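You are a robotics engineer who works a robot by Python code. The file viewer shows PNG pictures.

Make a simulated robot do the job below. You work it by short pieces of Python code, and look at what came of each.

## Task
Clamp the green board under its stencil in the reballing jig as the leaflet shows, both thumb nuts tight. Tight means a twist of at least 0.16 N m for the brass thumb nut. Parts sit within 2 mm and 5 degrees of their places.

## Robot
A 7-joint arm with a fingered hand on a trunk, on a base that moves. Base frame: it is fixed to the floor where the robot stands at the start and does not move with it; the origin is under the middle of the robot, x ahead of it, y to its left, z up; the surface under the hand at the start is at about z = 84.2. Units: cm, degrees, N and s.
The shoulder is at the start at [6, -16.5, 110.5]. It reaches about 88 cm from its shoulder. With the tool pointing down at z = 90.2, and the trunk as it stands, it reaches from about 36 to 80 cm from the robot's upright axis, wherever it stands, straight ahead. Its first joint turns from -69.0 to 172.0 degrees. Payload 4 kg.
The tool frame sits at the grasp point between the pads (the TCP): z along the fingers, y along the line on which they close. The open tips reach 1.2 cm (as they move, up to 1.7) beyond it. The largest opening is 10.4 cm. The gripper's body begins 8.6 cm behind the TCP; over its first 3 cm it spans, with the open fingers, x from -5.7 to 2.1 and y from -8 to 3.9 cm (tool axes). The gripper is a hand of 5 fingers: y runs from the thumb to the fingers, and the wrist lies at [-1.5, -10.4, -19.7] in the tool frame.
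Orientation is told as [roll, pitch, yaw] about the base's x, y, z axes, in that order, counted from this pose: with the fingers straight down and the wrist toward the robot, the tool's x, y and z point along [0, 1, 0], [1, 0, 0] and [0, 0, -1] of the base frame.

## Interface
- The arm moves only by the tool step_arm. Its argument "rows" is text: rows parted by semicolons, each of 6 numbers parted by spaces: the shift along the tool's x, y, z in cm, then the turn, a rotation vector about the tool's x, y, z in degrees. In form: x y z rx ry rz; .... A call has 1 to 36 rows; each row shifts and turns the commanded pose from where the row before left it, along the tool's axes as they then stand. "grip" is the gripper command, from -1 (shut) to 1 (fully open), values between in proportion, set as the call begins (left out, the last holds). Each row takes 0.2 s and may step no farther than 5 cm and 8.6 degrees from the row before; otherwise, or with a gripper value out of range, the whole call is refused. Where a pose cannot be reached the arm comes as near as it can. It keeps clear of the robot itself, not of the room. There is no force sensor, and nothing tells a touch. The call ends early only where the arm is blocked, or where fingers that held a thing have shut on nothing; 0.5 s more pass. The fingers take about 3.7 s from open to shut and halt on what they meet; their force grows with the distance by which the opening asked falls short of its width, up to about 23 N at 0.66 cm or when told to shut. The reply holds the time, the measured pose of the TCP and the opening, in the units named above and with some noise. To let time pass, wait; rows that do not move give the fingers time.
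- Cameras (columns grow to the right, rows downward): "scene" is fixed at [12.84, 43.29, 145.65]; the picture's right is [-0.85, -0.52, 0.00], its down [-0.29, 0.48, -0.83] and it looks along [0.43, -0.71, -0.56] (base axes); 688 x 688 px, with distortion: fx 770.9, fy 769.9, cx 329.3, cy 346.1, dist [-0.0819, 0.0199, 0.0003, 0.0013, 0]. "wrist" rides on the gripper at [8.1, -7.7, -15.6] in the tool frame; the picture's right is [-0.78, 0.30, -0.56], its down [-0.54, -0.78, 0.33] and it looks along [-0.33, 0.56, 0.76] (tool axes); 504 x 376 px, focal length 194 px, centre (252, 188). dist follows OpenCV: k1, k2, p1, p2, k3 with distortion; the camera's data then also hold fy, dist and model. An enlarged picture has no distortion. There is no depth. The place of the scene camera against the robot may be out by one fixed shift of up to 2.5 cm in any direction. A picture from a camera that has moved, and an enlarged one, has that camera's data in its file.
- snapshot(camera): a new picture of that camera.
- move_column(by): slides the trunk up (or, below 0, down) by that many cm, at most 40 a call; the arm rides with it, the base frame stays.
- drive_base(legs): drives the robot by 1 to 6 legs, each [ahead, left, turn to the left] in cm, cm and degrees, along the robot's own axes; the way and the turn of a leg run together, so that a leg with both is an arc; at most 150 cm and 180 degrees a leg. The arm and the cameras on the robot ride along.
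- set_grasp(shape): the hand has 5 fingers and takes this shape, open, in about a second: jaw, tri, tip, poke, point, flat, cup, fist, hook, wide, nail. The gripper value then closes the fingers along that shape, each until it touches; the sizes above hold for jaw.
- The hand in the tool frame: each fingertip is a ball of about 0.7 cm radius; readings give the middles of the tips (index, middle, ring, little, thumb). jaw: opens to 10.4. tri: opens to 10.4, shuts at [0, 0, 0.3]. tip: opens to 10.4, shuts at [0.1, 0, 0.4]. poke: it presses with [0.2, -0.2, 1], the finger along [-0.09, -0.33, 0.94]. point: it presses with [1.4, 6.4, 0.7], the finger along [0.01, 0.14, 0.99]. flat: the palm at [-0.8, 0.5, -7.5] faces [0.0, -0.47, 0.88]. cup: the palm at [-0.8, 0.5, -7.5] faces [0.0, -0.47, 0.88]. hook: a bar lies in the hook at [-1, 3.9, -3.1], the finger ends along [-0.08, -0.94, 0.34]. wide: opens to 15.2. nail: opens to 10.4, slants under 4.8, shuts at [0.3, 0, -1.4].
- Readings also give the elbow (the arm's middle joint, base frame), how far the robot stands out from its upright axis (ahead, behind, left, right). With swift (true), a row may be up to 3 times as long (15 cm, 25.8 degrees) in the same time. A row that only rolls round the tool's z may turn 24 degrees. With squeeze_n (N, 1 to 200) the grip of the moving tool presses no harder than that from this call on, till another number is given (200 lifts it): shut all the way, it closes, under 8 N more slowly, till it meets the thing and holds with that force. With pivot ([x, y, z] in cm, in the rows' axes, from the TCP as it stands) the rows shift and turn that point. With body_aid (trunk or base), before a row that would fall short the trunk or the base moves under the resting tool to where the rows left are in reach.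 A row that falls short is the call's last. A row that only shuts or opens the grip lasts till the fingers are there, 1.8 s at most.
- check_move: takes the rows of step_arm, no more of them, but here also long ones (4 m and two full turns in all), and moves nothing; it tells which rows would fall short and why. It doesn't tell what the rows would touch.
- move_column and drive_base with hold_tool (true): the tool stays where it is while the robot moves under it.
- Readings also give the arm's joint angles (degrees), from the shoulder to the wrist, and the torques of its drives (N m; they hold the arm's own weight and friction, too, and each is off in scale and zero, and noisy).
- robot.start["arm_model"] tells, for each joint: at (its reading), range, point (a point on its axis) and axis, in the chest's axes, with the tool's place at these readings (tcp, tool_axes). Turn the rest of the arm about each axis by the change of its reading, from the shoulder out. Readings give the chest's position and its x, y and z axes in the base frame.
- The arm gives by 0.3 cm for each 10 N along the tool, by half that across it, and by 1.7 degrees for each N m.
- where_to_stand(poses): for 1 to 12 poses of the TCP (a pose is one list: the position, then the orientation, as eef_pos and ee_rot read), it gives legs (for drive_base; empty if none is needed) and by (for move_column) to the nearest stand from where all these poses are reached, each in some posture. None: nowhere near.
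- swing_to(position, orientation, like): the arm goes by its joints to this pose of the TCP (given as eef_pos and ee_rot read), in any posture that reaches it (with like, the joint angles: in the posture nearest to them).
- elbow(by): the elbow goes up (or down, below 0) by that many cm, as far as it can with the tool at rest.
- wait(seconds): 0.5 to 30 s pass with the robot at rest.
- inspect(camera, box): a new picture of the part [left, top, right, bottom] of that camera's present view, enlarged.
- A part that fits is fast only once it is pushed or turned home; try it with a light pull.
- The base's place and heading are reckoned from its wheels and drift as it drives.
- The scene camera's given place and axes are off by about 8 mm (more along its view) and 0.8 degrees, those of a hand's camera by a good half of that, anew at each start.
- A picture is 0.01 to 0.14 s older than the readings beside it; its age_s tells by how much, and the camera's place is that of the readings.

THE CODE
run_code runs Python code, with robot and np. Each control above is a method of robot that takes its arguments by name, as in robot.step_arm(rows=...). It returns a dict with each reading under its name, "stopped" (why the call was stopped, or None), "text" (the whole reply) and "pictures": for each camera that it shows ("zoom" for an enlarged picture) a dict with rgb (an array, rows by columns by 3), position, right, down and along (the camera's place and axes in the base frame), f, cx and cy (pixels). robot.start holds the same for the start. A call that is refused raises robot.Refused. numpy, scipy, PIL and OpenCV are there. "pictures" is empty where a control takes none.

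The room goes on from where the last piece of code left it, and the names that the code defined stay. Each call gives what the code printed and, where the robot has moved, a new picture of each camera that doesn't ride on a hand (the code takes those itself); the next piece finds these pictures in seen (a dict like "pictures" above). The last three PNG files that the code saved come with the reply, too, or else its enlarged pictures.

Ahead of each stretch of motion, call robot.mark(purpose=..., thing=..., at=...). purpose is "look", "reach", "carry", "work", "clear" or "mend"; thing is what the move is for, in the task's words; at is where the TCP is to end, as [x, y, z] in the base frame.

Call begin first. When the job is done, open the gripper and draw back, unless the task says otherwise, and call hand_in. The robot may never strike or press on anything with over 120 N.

Request:
begin()

```text
The code runs in /workdir/runs/start0.
clock: 0.0
eef_pos: [34.43, -39.29, 114.31]
ee_rot: [0.1, -0.1, 0.0]
finger_gap: 10.37
shape: jaw
fingertips: [[0.57, 5.8, 0.29], [-1.07, 5.86, 0.45], [-2.68, 5.83, 0.01], [-4.34, 5.69, -1.88], [-0.01, -5.91, 0.27]]
joint angles: [46.9, 124.5, -20.1, 116.6, 118.4, -69.3, 12.0]
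joint torques: [1.71, 8.31, 5.96, -4.52, -0.22, 0.73, 0.12]
elbow: [-6.49, -44.81, 124.55]
trunk travel left (down, up): [-60.0, 31.0]
robot x, y, heading: [-0.09, 0.03, 0.1]
stands out: [41.9, 24.0, 24.0, 52.7]
chest position: [-0.07, -0.46, 110.47]
chest axes: [[1.0, 0.0, -0.0003], [0.0, 1.0, 0.0037], [0.0003, -0.0037, 1.0]]
at 0 s; pictures: scene
```

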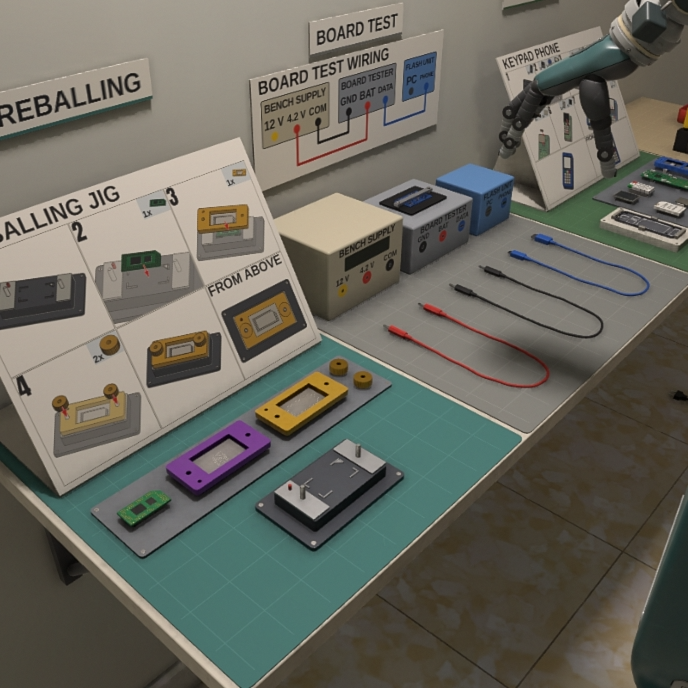

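```python
from PIL import Image
import json
print({k:v for k,v in robot.start.items() if k not in('pictures','text')})
p=robot.start['pictures']['scene']
print({k:v for k,v in p.items() if k!='rgb'})
def insp(cam,box,name):
    r=robot.inspect(camera=cam,box=box)
    z=r['pictures']['zoom']
    Image.fromarray(z['rgb']).save(name)
    return z
z1=insp('scene',[0,140,330,470],'a.png')
z2=insp('scene',[240,400,420,580],'b.png')
z3=insp('scene',[80,330,400,580],'c.png')
print({k:v for k,v in z1.items() if k!='rgb'},z1['rgb'].shape)
```

```text
{'stopped': None, 'clock': 0.0, 'eef_pos': [34.43, -39.29, 114.31], 'ee_rot': [0.1, -0.1, 0.0], 'finger_gap': 10.37, 'shape': 'jaw', 'fingertips': [[0.57, 5.8, 0.29], [-1.07, 5.86, 0.45], [-2.68, 5.83, 0.01], [-4.34, 5.69, -1.88], [-0.01, -5.91, 0.27]], 'joint angles': [46.9, 124.5, -20.1, 116.6, 118.4, -69.3, 12.0], 'joint torques': [1.71, 8.31, 5.96, -4.52, -0.22, 0.73, 0.12], 'elbow': [-6.49, -44.81, 124.55], 'trunk travel left (down, up)': [-60.0, 31.0], 'robot x, y, heading': [-0.09, 0.03, 0.1], 'stands out': [41.9, 24.0, 24.0, 52.7], 'chest position': [-0.07, -0.46, 110.47], 'chest axes': [[1.0, 0.0, -0.0003], [0.0, 1.0, 0.0037], [0.0003, -0.0037, 1.0]], 'arm_model': {'at': [46.89, 124.49, -20.06, 116.58, 118.41, -69.27, 11.97], 'range': [[-66.0, 170.0], [-23.0, 147.0], [-147.0, 147.0], [2.0, 144.0], [-164.0, 164.0], [-115.0, 115.0], [-172.0, 172.0]], 'point': [[5.97, -9.09, 0.03], [5.97, -16.09, 0.05], [1.75, -24.48, 4.03], [-6.39, -44.45, 14.3], [3.29, -44.08, 18.17], [23.82, -39.82, 23.98], [27.13, -39.85, 19.59]], 'axis': [[0.0, -1.0, 0.0037], [-0.6832, -0.0027, -0.7302], [-0.4135, -0.8227, 0.39], [-0.3309, 0.5349, 0.7774], [0.9436, 0.196, 0.2668], [0.1659, -0.9774, 0.1311], [0.602, -0.0049, -0.7985]], 'slides': [False, False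, False, False, False, False, False], 'tcp': [34.27, -38.44, 4.25], 'tool_axes': [[-0.0003, 1.0, -0.0064], [1.0, 0.0003, 0.0002], [0.0002, -0.0064, -1.0]]}}
{'position': array([ 12.84,  43.29, 145.65]), 'right': array([-0.8532, -0.5215,  0.    ]), 'down': array([-0.2927,  0.4789, -0.8277]), 'along': array([ 0.4316, -0.7062, -0.5612]), 'f': 770.9, 'cx': 329.3, 'cy': 346.1, 'fy': 769.9, 'dist': array([-0.0819,  0.0199,  0.0003,  0.0013,  0.    ]), 'model': 'radial', 'age_s': 0.075}
{'position': array([ 12.84,  43.29, 145.65]), 'right': array([-0.8532, -0.5215,  0.    ]), 'down': array([-0.2927,  0.4789, -0.8277]), 'along': array([ 0.4316, -0.7062, -0.5612]), 'f': 1571.3, 'cx': 686.5, 'cy': 430.2, 'age_s': 0.075} (688, 688, 3)
at 0 s; pictures: a.png, b.png, c.png
```

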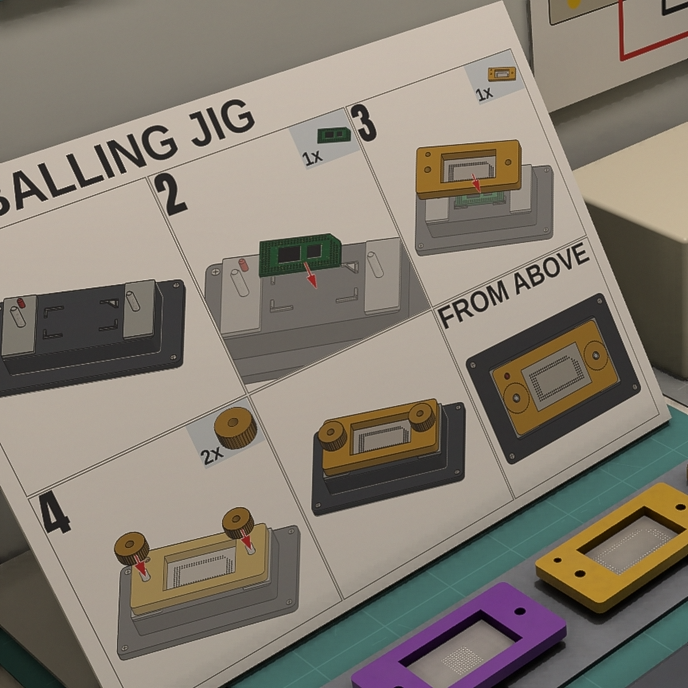

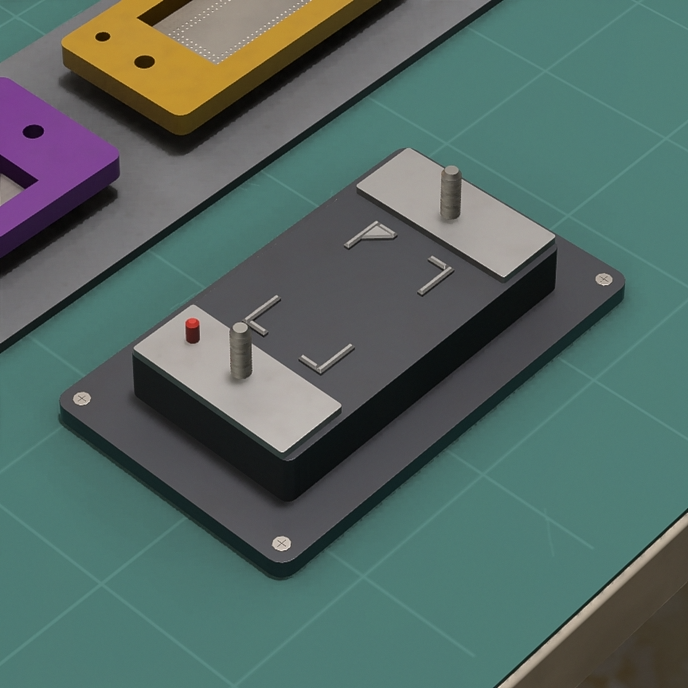

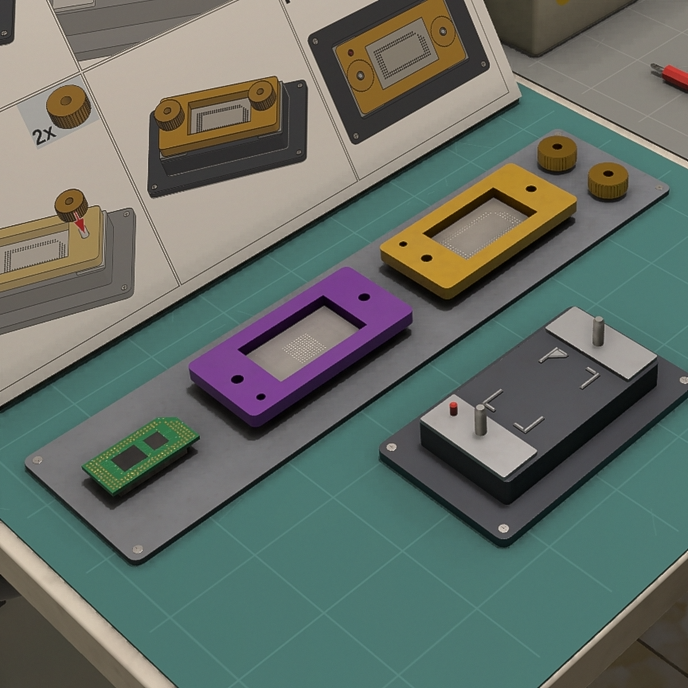

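```python
z1=insp('scene',[90,200,205,315],'a.png')
z2=insp('scene',[100,460,190,550],'b.png')
z3=insp('scene',[205,265,320,380],'c.png')
```

```text
at 0 s; pictures: a.png, b.png, c.png
```

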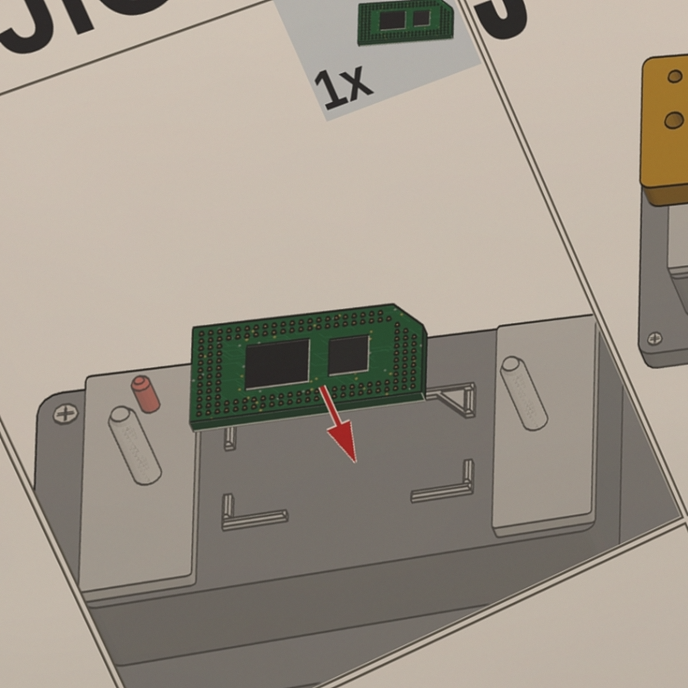

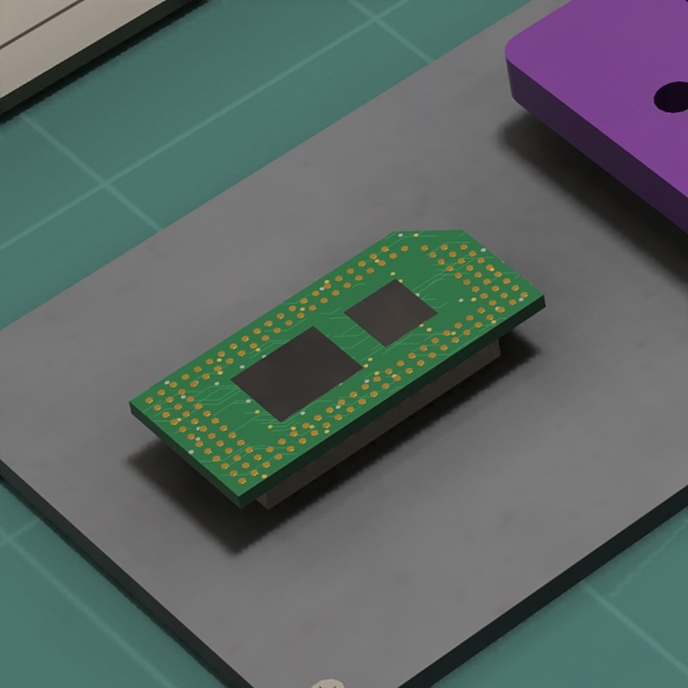

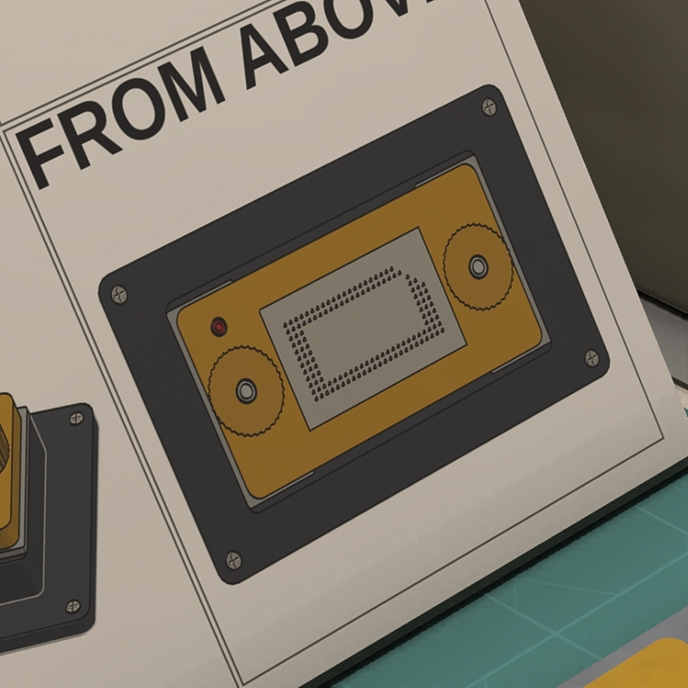

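```python
zB=z2
zS=insp('scene',[245,345,360,460],'a.png')
zN=insp('scene',[315,340,395,420],'b.png')
zJ=insp('scene',[270,425,390,545],'c.png')
for z in (zB,zS,zN,zJ): print({k:v for k,v in z.items() if k!='rgb'})
```

```text
{'position': array([ 12.84,  43.29, 145.65]), 'right': array([-0.8532, -0.5215,  0.    ]), 'down': array([-0.2927,  0.4789, -0.8277]), 'along': array([ 0.4316, -0.7062, -0.5612]), 'f': 5728.4, 'cx': 1728.3, 'cy': -850.8, 'age_s': 0.075}
{'position': array([ 12.84,  43.29, 145.65]), 'right': array([-0.8532, -0.5215,  0.    ]), 'down': array([-0.2927,  0.4789, -0.8277]), 'along': array([ 0.4316, -0.7062, -0.5612]), 'f': 4593.0, 'cx': 504.2, 'cy': 6.6, 'age_s': 0.075}
{'position': array([ 12.84,  43.29, 145.65]), 'right': array([-0.8532, -0.5215,  0.    ]), 'down': array([-0.2927,  0.4789, -0.8277]), 'along': array([ 0.4316, -0.7062, -0.5612]), 'f': 6610.2, 'cx': 123.6, 'cy': 52.5, 'age_s': 0.075}
{'position': array([ 12.84,  43.29, 145.65]), 'right': array([-0.8532, -0.5215,  0.    ]), 'down': array([-0.2927,  0.4789, -0.8277]), 'along': array([ 0.4316, -0.7062, -0.5612]), 'f': 4370.7, 'cx': 340.5, 'cy': -448.2, 'age_s': 0.075}
at 0 s; pictures: a.png, b.png, c.png
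```

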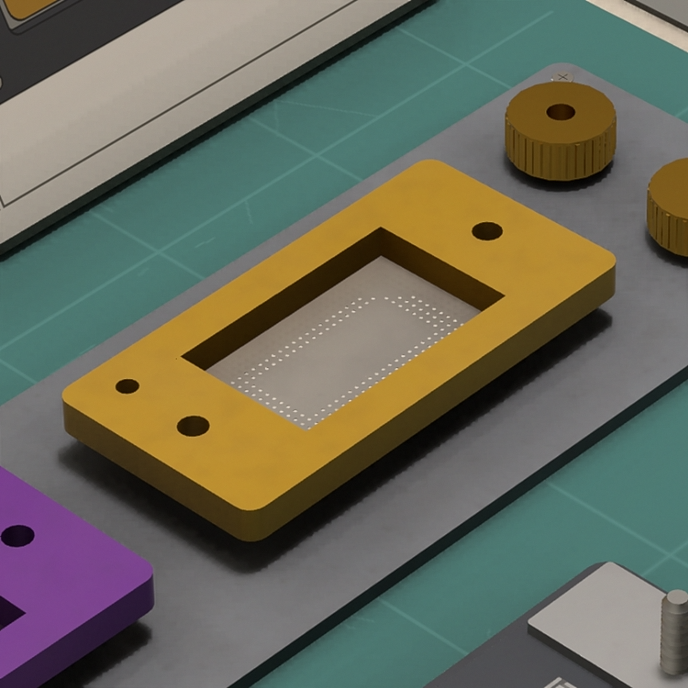

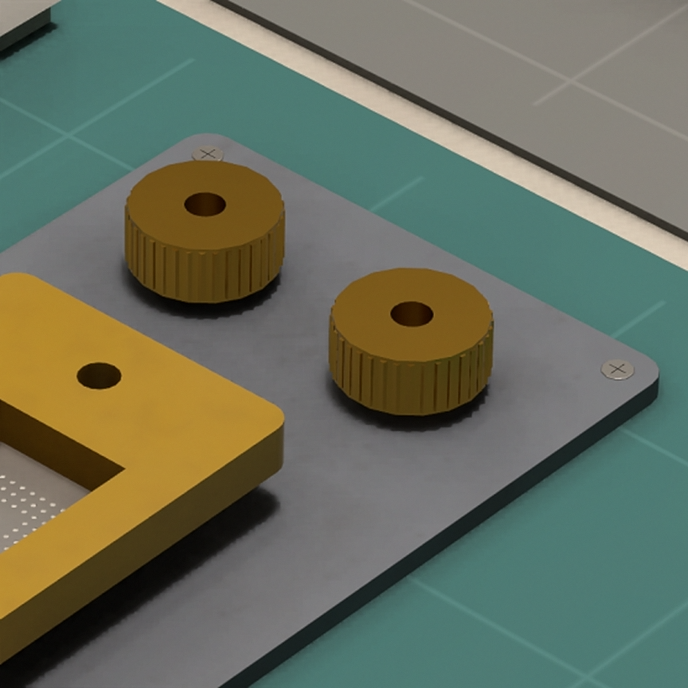

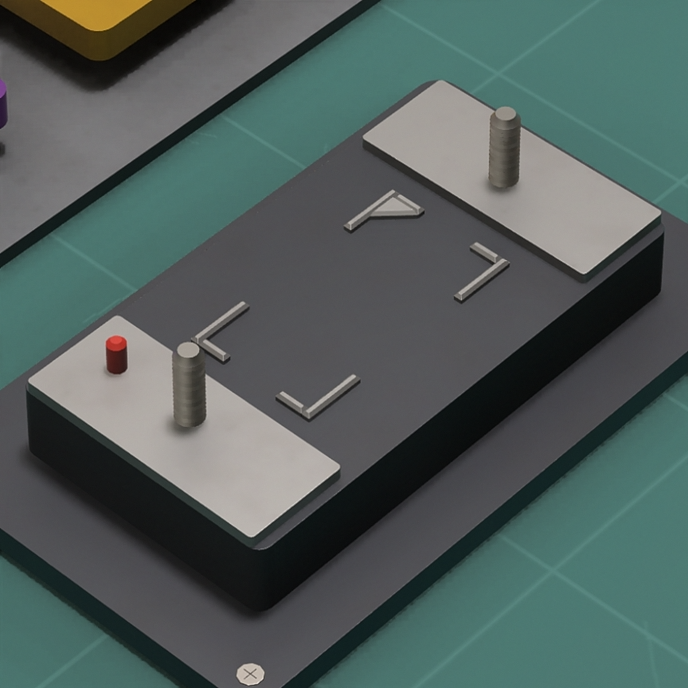

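```python
from scipy.spatial.transform import Rotation as Rot
import cv2
np.set_printoptions(precision=2,suppress=True,linewidth=160)
def ray(z,u,v):
    d=np.array(z['along'])+np.array(z['right'])*(u-z['cx'])/z['f']+np.array(z['down'])*(v-z['cy'])/z.get('fy',z['f'])
    return np.array(z['position'],float),d/np.linalg.norm(d)
def onz(z,u,v,h):
    o,d=ray(z,u,v); return o+d*(h-o[2])/d[2]
def proj(z,P):
    q=np.array(P,float)-np.array(z['position'])
    a=q@np.array(z['along'])
    return np.stack([z['cx']+z['f']*(q@np.array(z['right']))/a, z['cy']+z['f']*(q@np.array(z['down']))/a],-1)
def vh(z,top,bot,hb):
    B=onz(z,*bot,hb); o,d=ray(z,*top)
    t=((B-o)[:2]@d[:2])/(d[:2]@d[:2]); return B,(o+t*d)[2]-hb
print('jig block h',vh(zJ,(262,549),(262,611),84.9))
print('stud L',vh(zJ,(188,350),(190,419),87.0))
print('stud R',vh(zJ,(505,114),(503,180),87.0))
print('pin',vh(zJ,(116,341),(117,368),87.0))
print('pad h',vh(zJ,(251,537),(251,545),86.8))
for n,uv in dict(a=(192,340),b=(309,417),c=(509,263),d=(394,190)).items(): print(n,onz(zJ,*uv,86.9))
print('stencil h',vh(zS,(247,511),(248,541),85.3))
for n,uv in dict(hl=(193,426),hr=(487,231),pin=(127,386),c1=(58,394),c2=(247,515),c3=(621,257),c4=(429,156)).items(): print(n,onz(zS,*uv,86.2))
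for n,uv in dict(a=(130,402),b=(239,497),c=(545,296),d=(465,230),e=(395,232)).items(): print('board',n,onz(zB,*uv,85.5))
print(vh(zB,(239,497),(241,509),85.3))
print('nut',vh(zN,(412,360),(411,415),84.6), onz(zN,412,313,85.8),onz(zN,205,204,85.8),np.linalg.norm(onz(zN,329,313,85.8)-onz(zN,494,313,85.8)))
print('tray',vh(zN,(658,376),(657,394),84.3))
r=robot.snapshot(camera='wrist'); w=r['pictures']['wrist']; Image.fromarray(w['rgb']).save('a.png'); print({k:v for k,v in w.items() if k!='rgb'})
```

```text
jig block h (array([42.82, -3.03, 84.9 ]), np.float64(1.6165950388597423))
stud L (array([45.41, -4.67, 87.  ]), np.float64(1.7603084583136024))
stud R (array([ 43.69, -13.34,  87.  ]), np.float64(1.723791159487206))
pin (array([47.3 , -5.06, 87.  ]), np.float64(0.6968604752877638))
pad h (array([42.89, -2.79, 86.8 ]), np.float64(0.20497170523113084))
a [46.56 -6.5  86.9 ]
b [43.62 -5.95 86.9 ]
c [ 42.48 -11.45  86.9 ]
d [ 45.44 -12.07  86.9 ]
stencil h (array([ 53.7 , -13.75,  85.3 ]), np.float64(0.782389666371003))
hl [ 56.04 -15.26  86.2 ]
hr [ 54.39 -23.99  86.2 ]
pin [ 57.93 -15.62  86.2 ]
c1 [ 58.99 -14.66  86.2 ]
c2 [ 53.54 -13.53  86.2 ]
c3 [ 51.47 -24.69  86.2 ]
c4 [ 56.92 -25.66  86.2 ]
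board a [61.92  6.34 85.5 ]
board b [59.35  6.85 85.5 ]
board c [58.29  1.7  85.5 ]
board d [60.18  1.3  85.5 ]
board e [61.02  1.86 85.5 ]
(array([59.33,  6.88, 85.3 ]), np.float64(0.23731988368270152))
nut (array([ 50.93, -27.42,  84.6 ]), np.float64(1.044360143627486)) [ 51.43 -28.28  85.8 ] [ 55.59 -29.09  85.8 ] 2.5157104682412923
tray (array([ 48.15, -30.21,  84.3 ]), np.float64(0.3456664292020548))
{'position': array([ 26.72, -31.24, 129.97]), 'right': array([ 0.3 , -0.78,  0.56]), 'down': array([-0.78, -0.53, -0.33]), 'along': array([ 0.55, -0.33, -0.76]), 'f': 194.0, 'cx': 252.0, 'cy': 188.0, 'age_s': 0.04}
at 0 s; pictures: a.png
```

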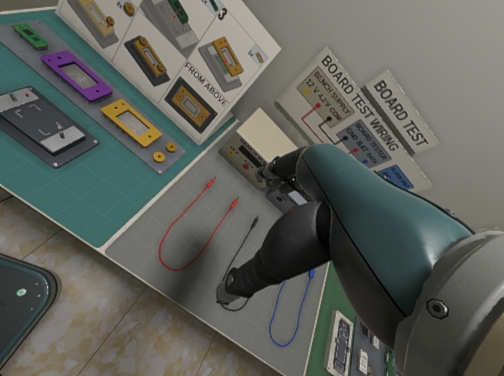

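```python
w0J=insp('wrist',[0,80,105,180],'a.png')
w0S=insp('wrist',[95,85,195,180],'b.png')
w0B=insp('wrist',[0,10,115,110],'c.png')
for z in (w0J,w0S,w0B): print({k:(v.tolist() if hasattr(v,'tolist') else v) for k,v in z.items() if k!='rgb'},z['rgb'].shape)
r=robot.snapshot(camera='wrist'); print({k:v for k,v in r.items() if k!='pictures'})
```

```text
{'position': [26.72, -31.24, 129.97], 'right': [0.2975, -0.7764, 0.5555], 'down': [-0.7775, -0.5347, -0.331], 'along': [0.554, -0.3335, -0.7628], 'f': 729.4, 'cx': 947.5, 'cy': 406.1, 'age_s': 0.04} (376, 504, 3)
{'position': [26.72, -31.24, 129.97], 'right': [0.2975, -0.7764, 0.5555], 'down': [-0.7775, -0.5347, -0.331], 'along': [0.554, -0.3335, -0.7628], 'f': 767.8, 'cx': 675.5, 'cy': 407.7, 'age_s': 0.04} (376, 504, 3)
{'position': [26.72, -31.24, 129.97], 'right': [0.2975, -0.7764, 0.5555], 'down': [-0.7775, -0.5347, -0.331], 'along': [0.554, -0.3335, -0.7628], 'f': 729.4, 'cx': 947.5, 'cy': 669.3, 'age_s': 0.04} (376, 504, 3)
{'stopped': None, 'text': 'taken', 'taken': ''}
at 0 s; pictures: a.png, b.png, c.png
```

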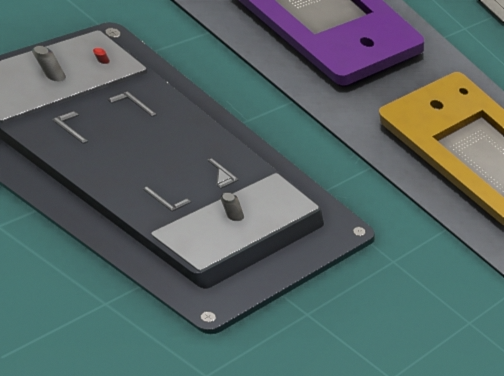

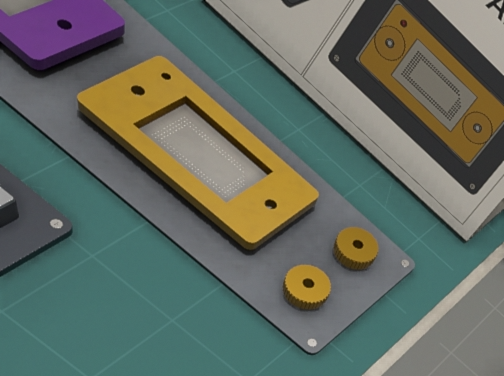

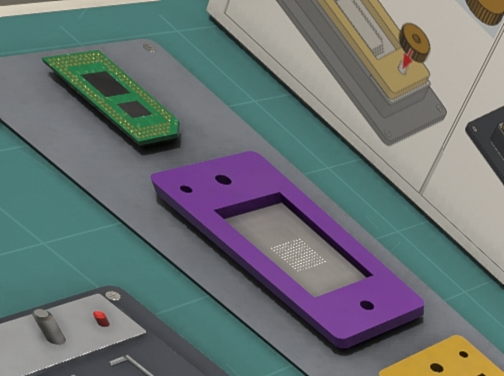

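```python
def tri(obs):
    A=np.zeros((3,3));b=np.zeros(3);rs=[ray(z,*uv) for z,uv in obs]
    for o,d in rs:
        M=np.eye(3)-np.outer(d,d);A+=M;b+=M@o
    P=np.linalg.solve(A,b)
    return P,[round(float(np.linalg.norm(np.cross(P-o,d))),2) for o,d in rs]
print('studL',tri([(zJ,(188,350)),(w0J,(41,49))]))
print('studR',tri([(zJ,(505,114)),(w0J,(229,197))]))
print('pin',tri([(zJ,(116,341)),(w0J,(98,51))]))
print('hl',tri([(zS,(193,426)),(w0S,(138,90))]))
print('hr',tri([(zS,(487,231)),(w0S,(271,204))]))
print('n1',tri([(zN,(412,313)),(w0S,(308,283))]))
print('n2',tri([(zN,(205,204)),(w0S,(357,244))]))
print('scr',tri([(zN,(617,369)),(w0S,(312,342))]))
print('ba',tri([(zB,(130,402)),(w0B,(97,51))]))
print('bb',tri([(zB,(239,497)),(w0B,(42,56))]))
print('bc',tri([(zB,(545,296)),(w0B,(138,141))]))
zH=insp('scene',[480,60,640,200],'a.png')
wH=insp('wrist',[200,130,340,320],'b.png')
z=insp('scene',[290,475,320,505],'c.png')
```

```text
studL (array([44.43, -3.53, 90.04]), [0.22, 0.22])
studR (array([ 42.79, -11.98,  90.04]), [0.16, 0.16])
pin (array([46.22, -3.88, 89.02]), [0.25, 0.25])
hl (array([ 54.5 , -13.37,  88.03]), [0.16, 0.16])
hr (array([ 52.96, -21.81,  88.07]), [0.1, 0.1])
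n1 (array([ 50.05, -25.83,  87.82]), [0.06, 0.06])
n2 (array([ 54.02, -26.55,  87.86]), [0.07, 0.07])
scr (array([ 47.64, -27.76,  86.53]), [0.02, 0.02])
ba (array([59.87,  7.63, 87.38]), [0.4, 0.4])
bb (array([57.5 ,  8.1 , 87.39]), [0.31, 0.31])
bc (array([56.49,  3.12, 87.39]), [0.3, 0.3])
at 0 s; pictures: a.png, b.png, c.png
```

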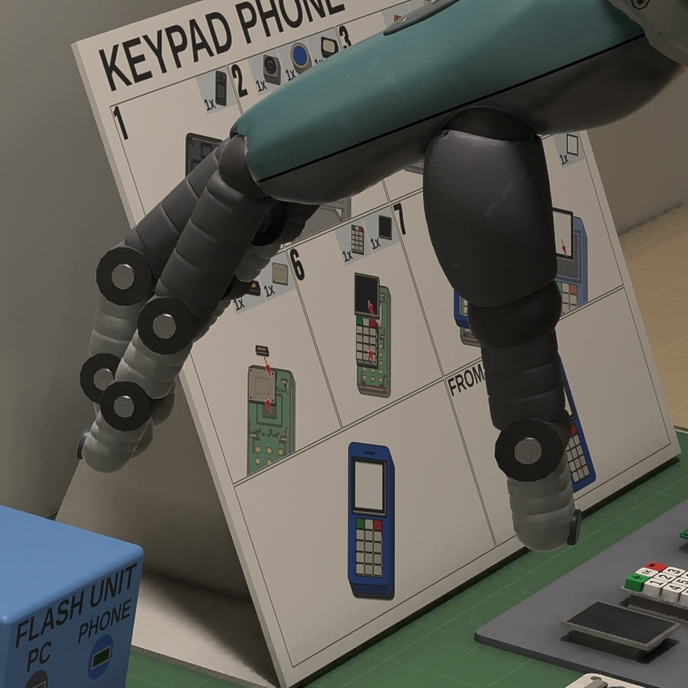

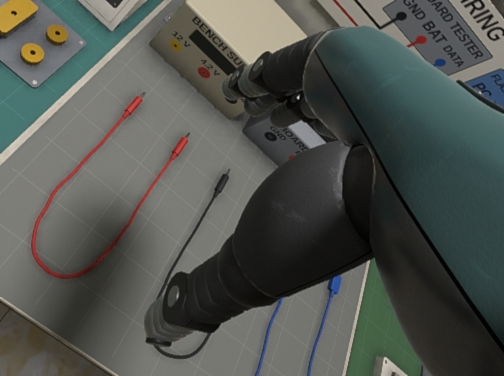

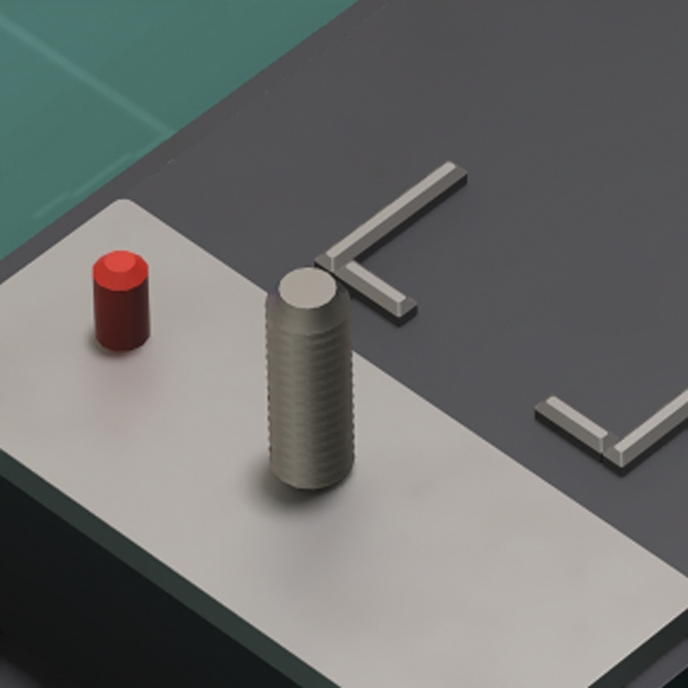

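```python
R0=np.array([[0,1,0],[1,0,0],[0,0,-1.]]).T
def Rof(rpy): return Rot.from_euler('xyz',rpy,degrees=True).as_matrix()@R0
def rpyof(R): return Rot.from_matrix(R@R0.T).as_euler('xyz',degrees=True)
def mkrows(p,R,poses):
    out=[]
    for q,Q in poses:
        d=R.T@(np.array(q)-p); rv=Rot.from_matrix(R.T@Q).as_rotvec(degrees=True)
        out.append(' '.join('%.4f'%x for x in list(d)+list(rv))); p,R=np.array(q,float),Q
    return '; '.join(out)
cp=np.array(robot.start['eef_pos']); cR=Rof(robot.start['ee_rot'])
for nm,P in dict(board=(59,5,85),sten=(55,-19,86),n1=(51,-28,86),n2=(55,-29,86),jig=(44,-9,87)).items():
    r=robot.check_move(rows=mkrows(cp,cR,[(P,Rof([0,0,-11]))])); print(nm,r['text'])
for nm,P in dict(L=(45,-4.5,89),R=(43.5,-13,89)).items():
  for s in (1,-1):
    poses=[(P,Rof([0,0,-11]))]+[(P,Rof([0,0,s*a])) for a in range(15,200,15)]
    r=robot.check_move(rows=mkrows(cp,cR,poses)); print(nm,s,r['text'])
```

```text
board every row is in reach
fingertips at the last pose, as now bent (base frame): [[64.6, 4.6, 84.7], [64.4, 2.9, 84.6], [64.1, 1.2, 85.0], [63.6, -0.2, 86.9], [53.0, 6.2, 84.8]]
sten every row is in reach
fingertips at the last pose, as now bent (base frame): [[60.6, -19.4, 85.8], [60.4, -21.1, 85.7], [60.1, -22.8, 86.1], [59.6, -24.2, 88.0], [49.0, -17.8, 85.9]]
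n1 every row is in reach
fingertips at the last pose, as now bent (base frame): [[56.6, -28.4, 85.8], [56.4, -30.1, 85.7], [56.1, -31.8, 86.1], [55.6, -33.2, 88.0], [45.0, -26.8, 85.9]]
n2 every row is in reach
fingertips at the last pose, as now bent (base frame): [[60.6, -29.4, 85.8], [60.4, -31.1, 85.7], [60.1, -32.8, 86.1], [59.6, -34.2, 88.0], [49.0, -27.8, 85.9]]
jig every row is in reach
fingertips at the last pose, as now bent (base frame): [[49.6, -9.4, 86.8], [49.4, -11.1, 86.7], [49.1, -12.8, 87.1], [48.6, -14.2, 89.0], [38.0, -7.8, 86.9]]
L 1 every row is in reach
fingertips at the last pose, as now bent (base frame): [[39.4, -6.5, 88.8], [38.8, -4.9, 88.7], [38.4, -3.2, 89.1], [38.2, -1.7, 91.0], [50.5, -2.9, 88.9]]
L -1 would fall short: row 10, 11, 12, 13, 14 (row 10: joint 3, 7 at its end (1 is at the shoulder); short by 0.2 cm and 16.0 degrees; another posture of the arm reaches the last pose; with body_aid the robot looks for a place from which the rows are in reach)
fingertips at the last pose, as now bent (base frame): [[39.1, -3.5, 88.8], [39.4, -1.8, 88.7], [39.9, -0.2, 89.1], [40.4, 1.2, 91.0], [50.5, -5.9, 88.9]]
R 1 every row is in reach
fingertips at the last pose, as now bent (base frame): [[37.9, -15.0, 88.8], [37.3, -13.4, 88.7], [36.9, -11.7, 89.1], [36.7, -10.2, 91.0], [49.0, -11.4, 88.9]]
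R -1 would fall short: row 9, 10, 11, 12, 13, 14 (row 9: joint 3, 7 at its end (1 is at the shoulder); short by 0.1 cm and 7.0 degrees; another posture of the arm reaches the last pose; with body_aid the robot looks for a place from which the rows are in reach)
fingertips at the last pose, as now bent (base frame): [[37.6, -12.0, 88.8], [37.9, -10.3, 88.7], [38.4, -8.7, 89.1], [38.9, -7.3, 91.0], [49.0, -14.4, 88.9]]
at 0 s; pictures: scene
```

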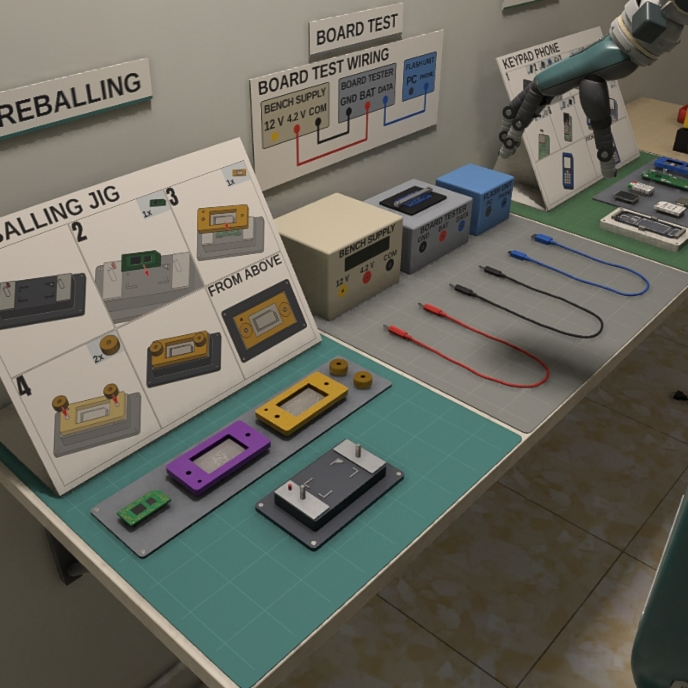

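```python
from scipy.spatial.transform import Slerp
LOG=[]
last=robot.start
def show(r):
    print('t',r['clock'],'pos',r['eef_pos'],'rot',r['ee_rot'],'gap',r['finger_gap'],'stop',r['stopped'],'| cmd',cp,rpyof(cR))
def path(way,vmax=3.5,wmax=7.0,nmin=1):
    # way: list of (pos,R); eased along the whole polyline
    P=[cp]+[np.array(w[0],float) for w in way]; Rs=[cR]+[w[1] for w in way]
    L=[max(np.linalg.norm(P[i+1]-P[i])/vmax,np.degrees(Rot.from_matrix(Rs[i].T@Rs[i+1]).magnitude())/wmax,1e-6) for i in range(len(way))]
    S=np.r_[0,np.cumsum(L)]; n=max(nmin,int(np.ceil(S[-1]*1.35)))
    t=np.arange(1,n+1)/n; s=(0.4*t+0.6*(0.5-0.5*np.cos(np.pi*t)))*S[-1]; s[-1]=S[-1]
    sl=Slerp(S,Rot.from_matrix(Rs))
    return [(np.array([np.interp(x,S,[p[k] for p in P]) for k in range(3)]),sl(x).as_matrix()) for x in s]
def run(poses,**kw):
    global cp,cR,last
    r=robot.step_arm(rows=mkrows(cp,cR,poses),**kw)
    cp,cR=np.array(poses[-1][0],float),poses[-1][1]; last=r
    LOG.append((cp.copy(),cR.copy(),{k:v for k,v in r.items() if k!='pictures'}))
    show(r)
    if r['stopped']: print(r['text'])
    return r
def go(way,vmax=3.5,wmax=7.0,nmin=1,**kw): return run(path(way,vmax,wmax,nmin),**kw)
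def G(gap): return gap/5.2-1
robot.mark(purpose='reach',thing='green board',at=[59.5,4.5,85.0])
r=robot.set_grasp(shape='nail'); print(r['text'])
r=go([((46,-17,102),Rof([0,0,-6]))],grip=G(3.7)); print(r['text'])
w1=robot.snapshot(camera='wrist')['pictures']['wrist']; Image.fromarray(w1['rgb']).save('a.png')
```

```text
clock: 0.9
eef_pos: [34.44, -39.33, 114.33]
ee_rot: [0.1, -0.1, 0.0]
finger_gap: 10.3
shape: nail
fingertips: [[0.09, 5.81, 0.29], [-0.83, -0.51, -4.19], [-2.55, -0.76, -5.04], [-3.7, -0.86, -5.58], [-0.01, -5.91, 0.27]]
joint angles: [46.9, 124.4, -20.1, 116.5, 118.4, -69.3, 11.9]
joint torques: [1.66, 8.28, 5.9, -4.57, -0.24, 0.65, 0.1]
elbow: [-6.2, -44.85, 124.66]
trunk travel left (down, up): [-60.0, 31.0]
robot x, y, heading: [-0.09, 0.03, 0.1]
stands out: [41.0, 24.0, 24.0, 52.7]
chest position: [-0.08, -0.46, 110.47]
chest axes: [[1.0, 0.0, -0.0002], [0.0, 1.0, 0.0037], [0.0002, -0.0037, 1.0]]
t 4.2 pos [45.87, -16.98, 101.96] rot [-0.2, 0.1, -5.7] gap 3.71 stop None | cmd [ 46. -17. 102.] [ 0.  0. -6.]
clock: 4.2
eef_pos: [45.87, -16.98, 101.96]
ee_rot: [-0.2, 0.1, -5.7]
finger_gap: 3.71
shape: nail
fingertips: [[0.25, 2.49, -1.42], [-0.91, -0.42, -4.73], [-2.5, -0.83, -5.4], [-3.71, -0.82, -6.22], [0.09, -2.67, -1.49]]
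joint angles: [-19.9, 134.2, 31.6, 130.5, 85.8, -54.2, 79.1]
joint torques: [10.08, 6.54, 5.27, -4.87, -0.6, 0.0, 0.15]
elbow: [15.75, -40.55, 132.96]
joints allow a turn about the tool's z of: [90.0, -200.0]
trunk travel left (down, up): [-60.0, 31.0]
robot x, y, heading: [-0.09, 0.03, 0.1]
stands out: [52.6, 24.0, 24.0, 48.2]
chest position: [0.05, -0.28, 110.58]
chest axes: [[1.0, 0.0, -0.0016], [0.0, 1.0, 0.0028], [0.0016, -0.0028, 1.0]]
at 4 s; pictures: scene, a.png
```

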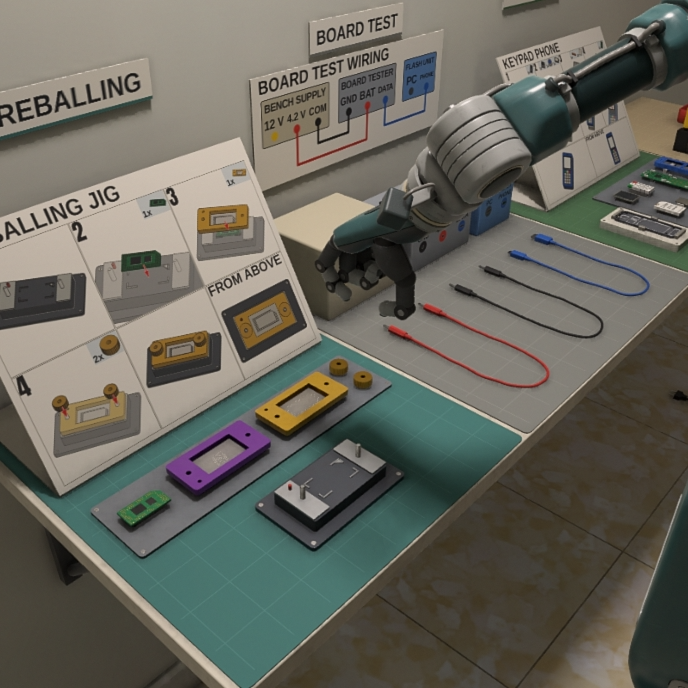

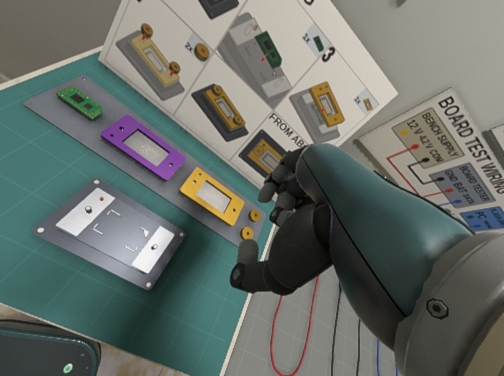

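```python
def mosaic(cam,box,scale=6.0):
    # one pinhole picture of box at about 6x, stitched from enlarged tiles
    W,H=(504,376) if cam=='wrist' else (688,688)
    f0,cx0,cy0=(194.,252.,188.) if cam=='wrist' else (770.9,329.3,346.1)
    tw,th=W/scale,H/scale
    l,t,r_,b=box
    nx=max(1,int(np.ceil((r_-l-tw*0.97)/(tw*0.9)))+1); ny=max(1,int(np.ceil((b-t-th*0.97)/(th*0.9)))+1)
    xs=np.linspace(l-1,r_-tw+1,nx) if nx>1 else [(l+r_-tw)/2]; ys=np.linspace(t-1,b-th+1,ny) if ny>1 else [(t+b-th)/2]
    OW,OH=int((r_-l)*scale),int((b-t)*scale)
    out=dict(f=f0*scale,cx=(cx0-l)*scale,cy=(cy0-t)*scale)
    acc=np.zeros((OH,OW,3));wt=np.zeros((OH,OW));zs=[]
    for x in xs:
        for y in ys:
            x=min(max(x,0),W-tw);y=min(max(y,0),H-th)
            z=robot.inspect(camera=cam,box=[int(round(x)),int(round(y)),int(round(x+tw)),int(round(y+th))])['pictures']['zoom'];zs.append(z)
            s=out['f']/z['f'];M=np.array([[s,0,out['cx']-s*z['cx']],[0,s,out['cy']-s*z['cy']]])
            im=cv2.warpAffine(z['rgb'].astype(np.float32),M,(OW,OH),flags=cv2.INTER_CUBIC,borderMode=cv2.BORDER_REPLICATE)
            yy,xx=np.mgrid[0:H,0:W];m=np.minimum(np.minimum(xx+1,W-xx),np.minimum(yy+1,H-yy)).astype(np.float32)
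            m=cv2.warpAffine(m,M,(OW,OH));acc+=im*m[...,None];wt+=m
    out['rgb']=np.clip(acc/np.maximum(wt,1e-6)[...,None],0,255).astype(np.uint8)
    for k in('position','right','down','along'): out[k]=np.mean([z[k] for z in zs],0)
    out['spread']=np.ptp([z['position'] for z in zs],0)
    out['cam']=cam;out['tcp']=np.array(last['eef_pos']);out['rot']=np.array(last['ee_rot']);out['cp']=cp.copy();out['cR']=cR.copy();out['tips']=np.array(last['fingertips'])
    return out
def save(z,name): Image.fromarray(z['rgb']).save(name)
w1J=mosaic('wrist',[30,170,190,296]);save(w1J,'a.png')
w1S=mosaic('wrist',[170,155,280,255]);save(w1S,'b.png')
w1B=mosaic('wrist',[20,70,190,190])
zH=mosaic('scene',[305,225,425,335]);save(zH,'c.png')
print(w1J['spread'],w1J['position'])
```

```text
[0. 0. 0.] [ 39.05  -8.03 117.44]
at 4 s; pictures: a.png, b.png, c.png
```

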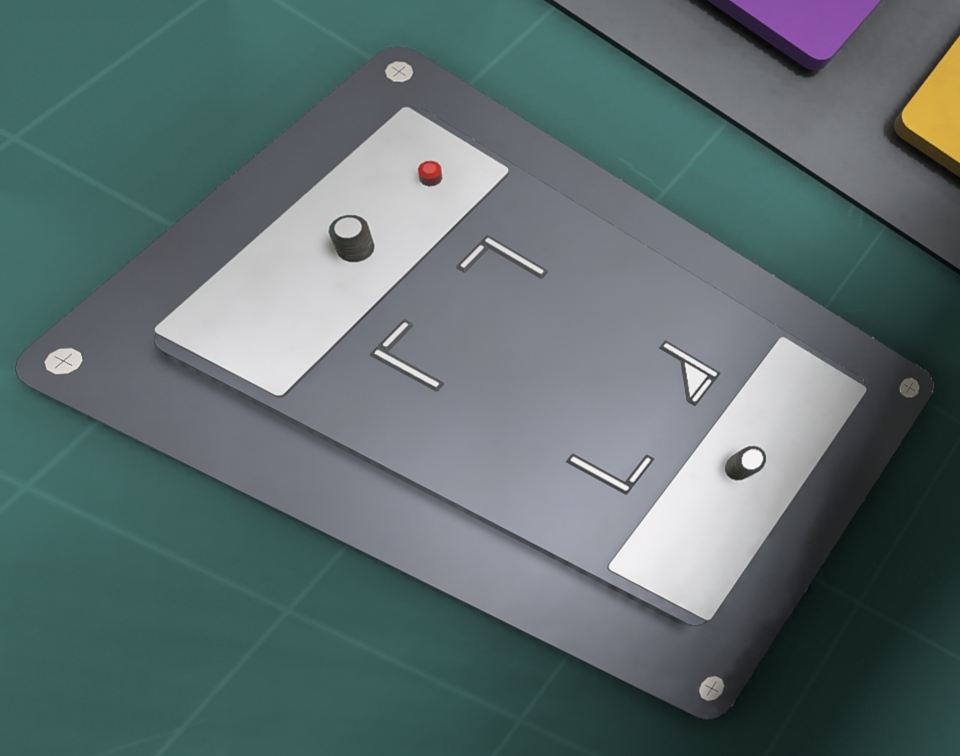

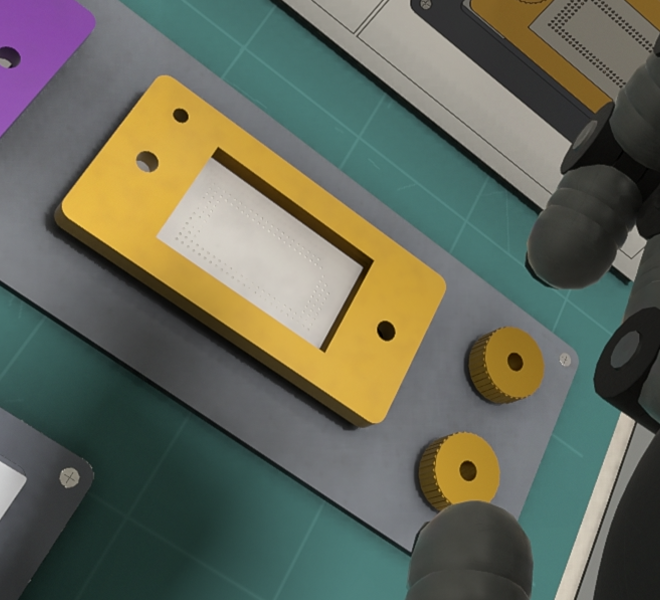

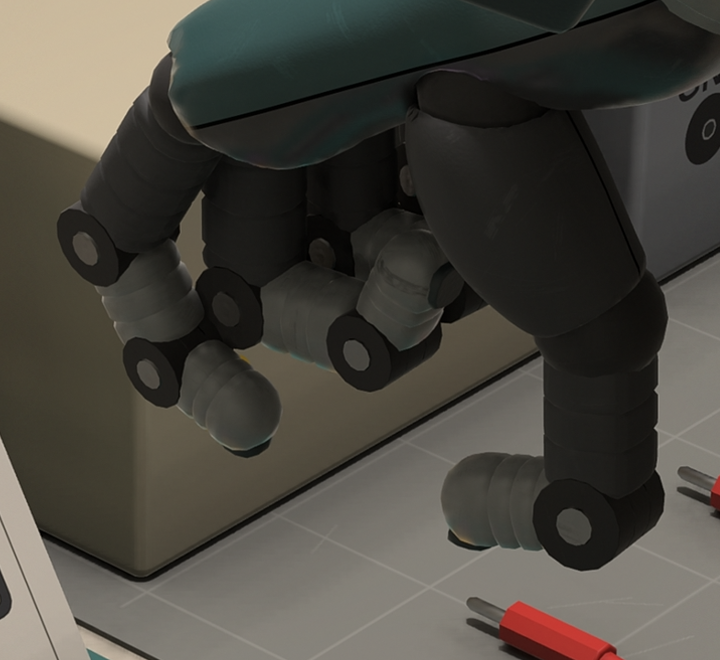

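```python
print('studL',tri([(w1J,(348,226)),(w0J,(41,49))]))
print('studR',tri([(w1J,(752,459)),(w0J,(229,197))]))
print('s3',tri([(w1J,(711,688)),(w0J,(208,317))]))
print('s4',tri([(w1J,(909,387)),(w0J,(359,231))]))
print('hl',tri([(w1S,(147,161)),(w0S,(138,90))]))
print('n1',tri([(w1S,(468,470)),(w0S,(308,283))]))
save(w1B,'a.png')
print('leaf',[onz(w1,*uv,84.4) for uv in [(98,65),(255,183)]])
```

```text
studL (array([44.82, -2.56, 88.53]), [0.03, 0.03])
studR (array([ 43.17, -11.31,  88.56]), [0.04, 0.04])
s3 (array([ 38.84, -13.08,  85.01]), [0.03, 0.03])
s4 (array([ 46.57, -14.51,  85.05]), [0.02, 0.02])
hl (array([ 55.35, -12.73,  86.41]), [0.02, 0.02])
n1 (array([ 50.83, -25.64,  86.28]), [0.0, 0.0])
leaf [array([67.97,  9.7 , 84.4 ]), array([ 63.2, -25.4,  84.4])]
at 4 s; pictures: a.png
```

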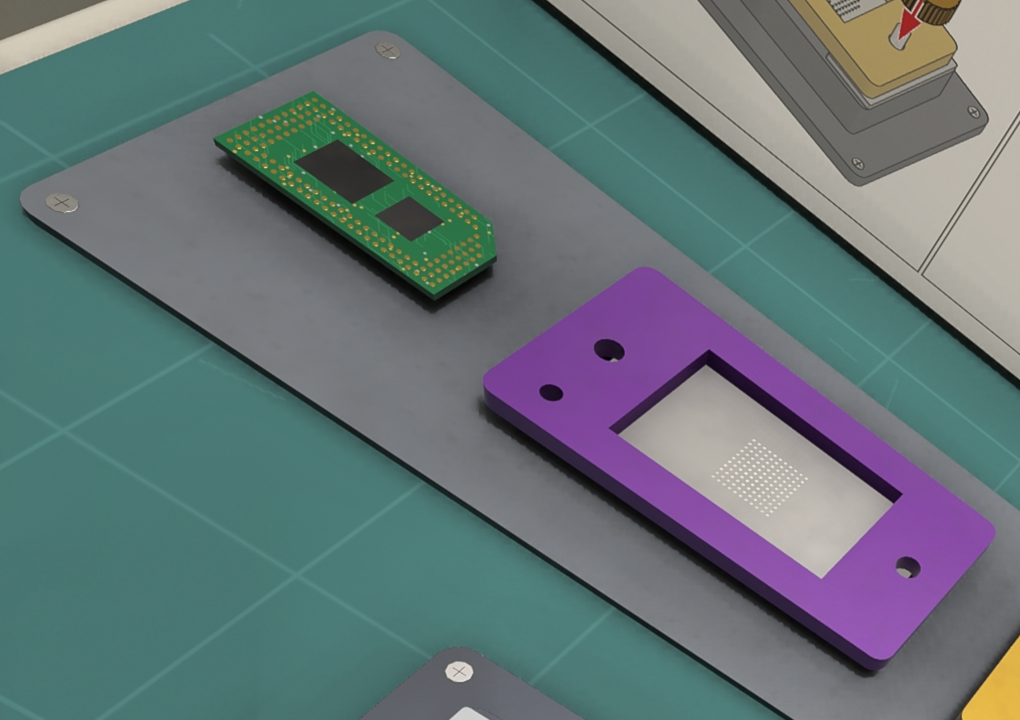

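```python
Ba=tri([(w1B,(313,92)),(w0B,(97,51))])[0];Bb=tri([(w1B,(214,140)),(w0B,(42,56))])[0];Bc=tri([(w1B,(435,296)),(w0B,(138,141))])[0]
print(Ba,Bb,Bc)
Ba,Bb,Bc=[onz(w1B,*uv,85.6) for uv in [(313,92),(214,140),(435,296)]]
print(Ba,Bb,Bc,(Ba+Bc)/2,np.degrees(np.arctan2(*(Bb-Bc)[[0,1]])))
c=(Ba+Bc)/2
robot.mark(purpose='reach',thing='green board',at=[float(c[0]),float(c[1]),84.7])
r=go([((c[0],c[1],91),Rof([0,0,-11]))])
w2=robot.snapshot(camera='wrist')['pictures']['wrist']; save(w2,'a.png')
w2B=mosaic('wrist',[170,160,310,290]);save(w2B,'b.png')
```

```text
[60.87  9.12 85.49] [58.23  9.43 85.74] [57.26  4.3  85.73]
[60.83  9.07 85.6 ] [58.25  9.52 85.6 ] [57.32  4.35 85.6 ] [59.08  6.71 85.6 ] 10.246720736575528
t 6.1 pos [53.04, -3.72, 95.96] rot [-0.2, 0.2, -8.8] gap 3.71 stop None | cmd [59.08  6.71 91.  ] [  0.   0. -11.]
at 6 s; pictures: scene, a.png, b.png
```

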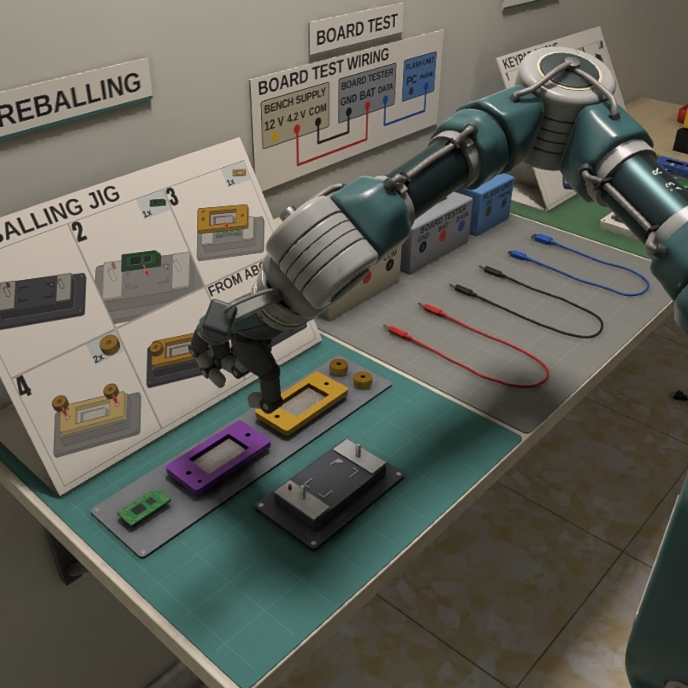

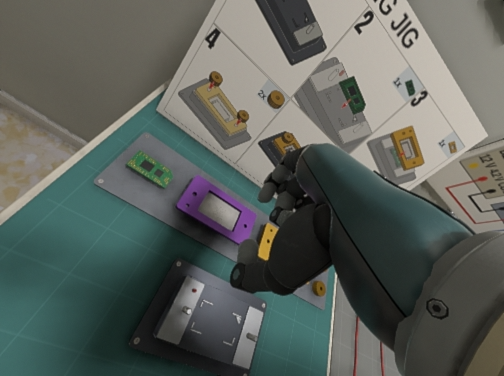

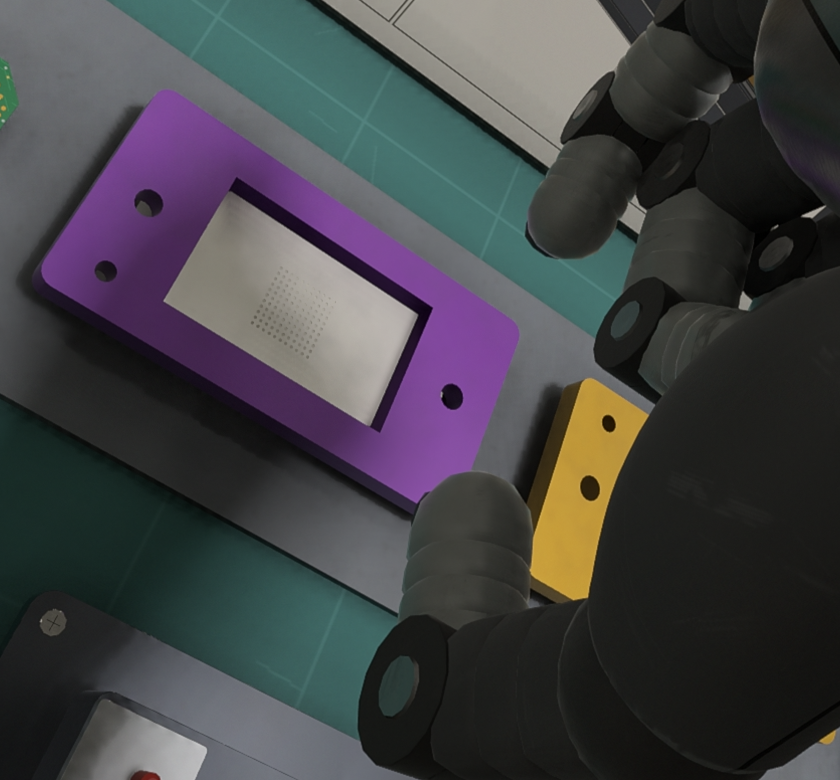

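```python
print(last['text'])
w2P=w2B
w2J=mosaic('wrist',[125,255,272,375]);save(w2J,'a.png')
w2B=mosaic('wrist',[88,125,210,215]);save(w2B,'b.png')
```

```text
clock: 6.1
eef_pos: [53.04, -3.72, 95.96]
ee_rot: [-0.2, 0.2, -8.8]
finger_gap: 3.71
shape: nail
fingertips: [[0.25, 2.49, -1.42], [-0.91, -0.42, -4.73], [-2.5, -0.83, -5.4], [-3.71, -0.82, -6.22], [0.09, -2.67, -1.49]]
joint angles: [-66.3, 146.9, 72.3, 114.8, 68.6, -78.1, 93.5]
joint torques: [15.09, 0.62, 6.43, -2.49, -0.85, -0.08, 0.12]
elbow: [33.03, -33.13, 121.86]
out of reach, approached as far as the arm can: row 7 (row 7: joint 1, 2 at its end (1 is at the shoulder); short by 1.6 cm and 0.0 degrees)
joints allow a turn about the tool's z of: [0.0, -110.0]
trunk travel left (down, up): [-60.0, 31.0]
robot x, y, heading: [-0.09, 0.03, 0.1]
stands out: [59.7, 24.0, 24.0, 40.8]
chest position: [0.26, -0.27, 110.49]
chest axes: [[1.0, -0.0001, -0.0024], [0.0001, 1.0, 0.002], [0.0024, -0.002, 1.0]]
at 6 s; pictures: a.png, b.png
```

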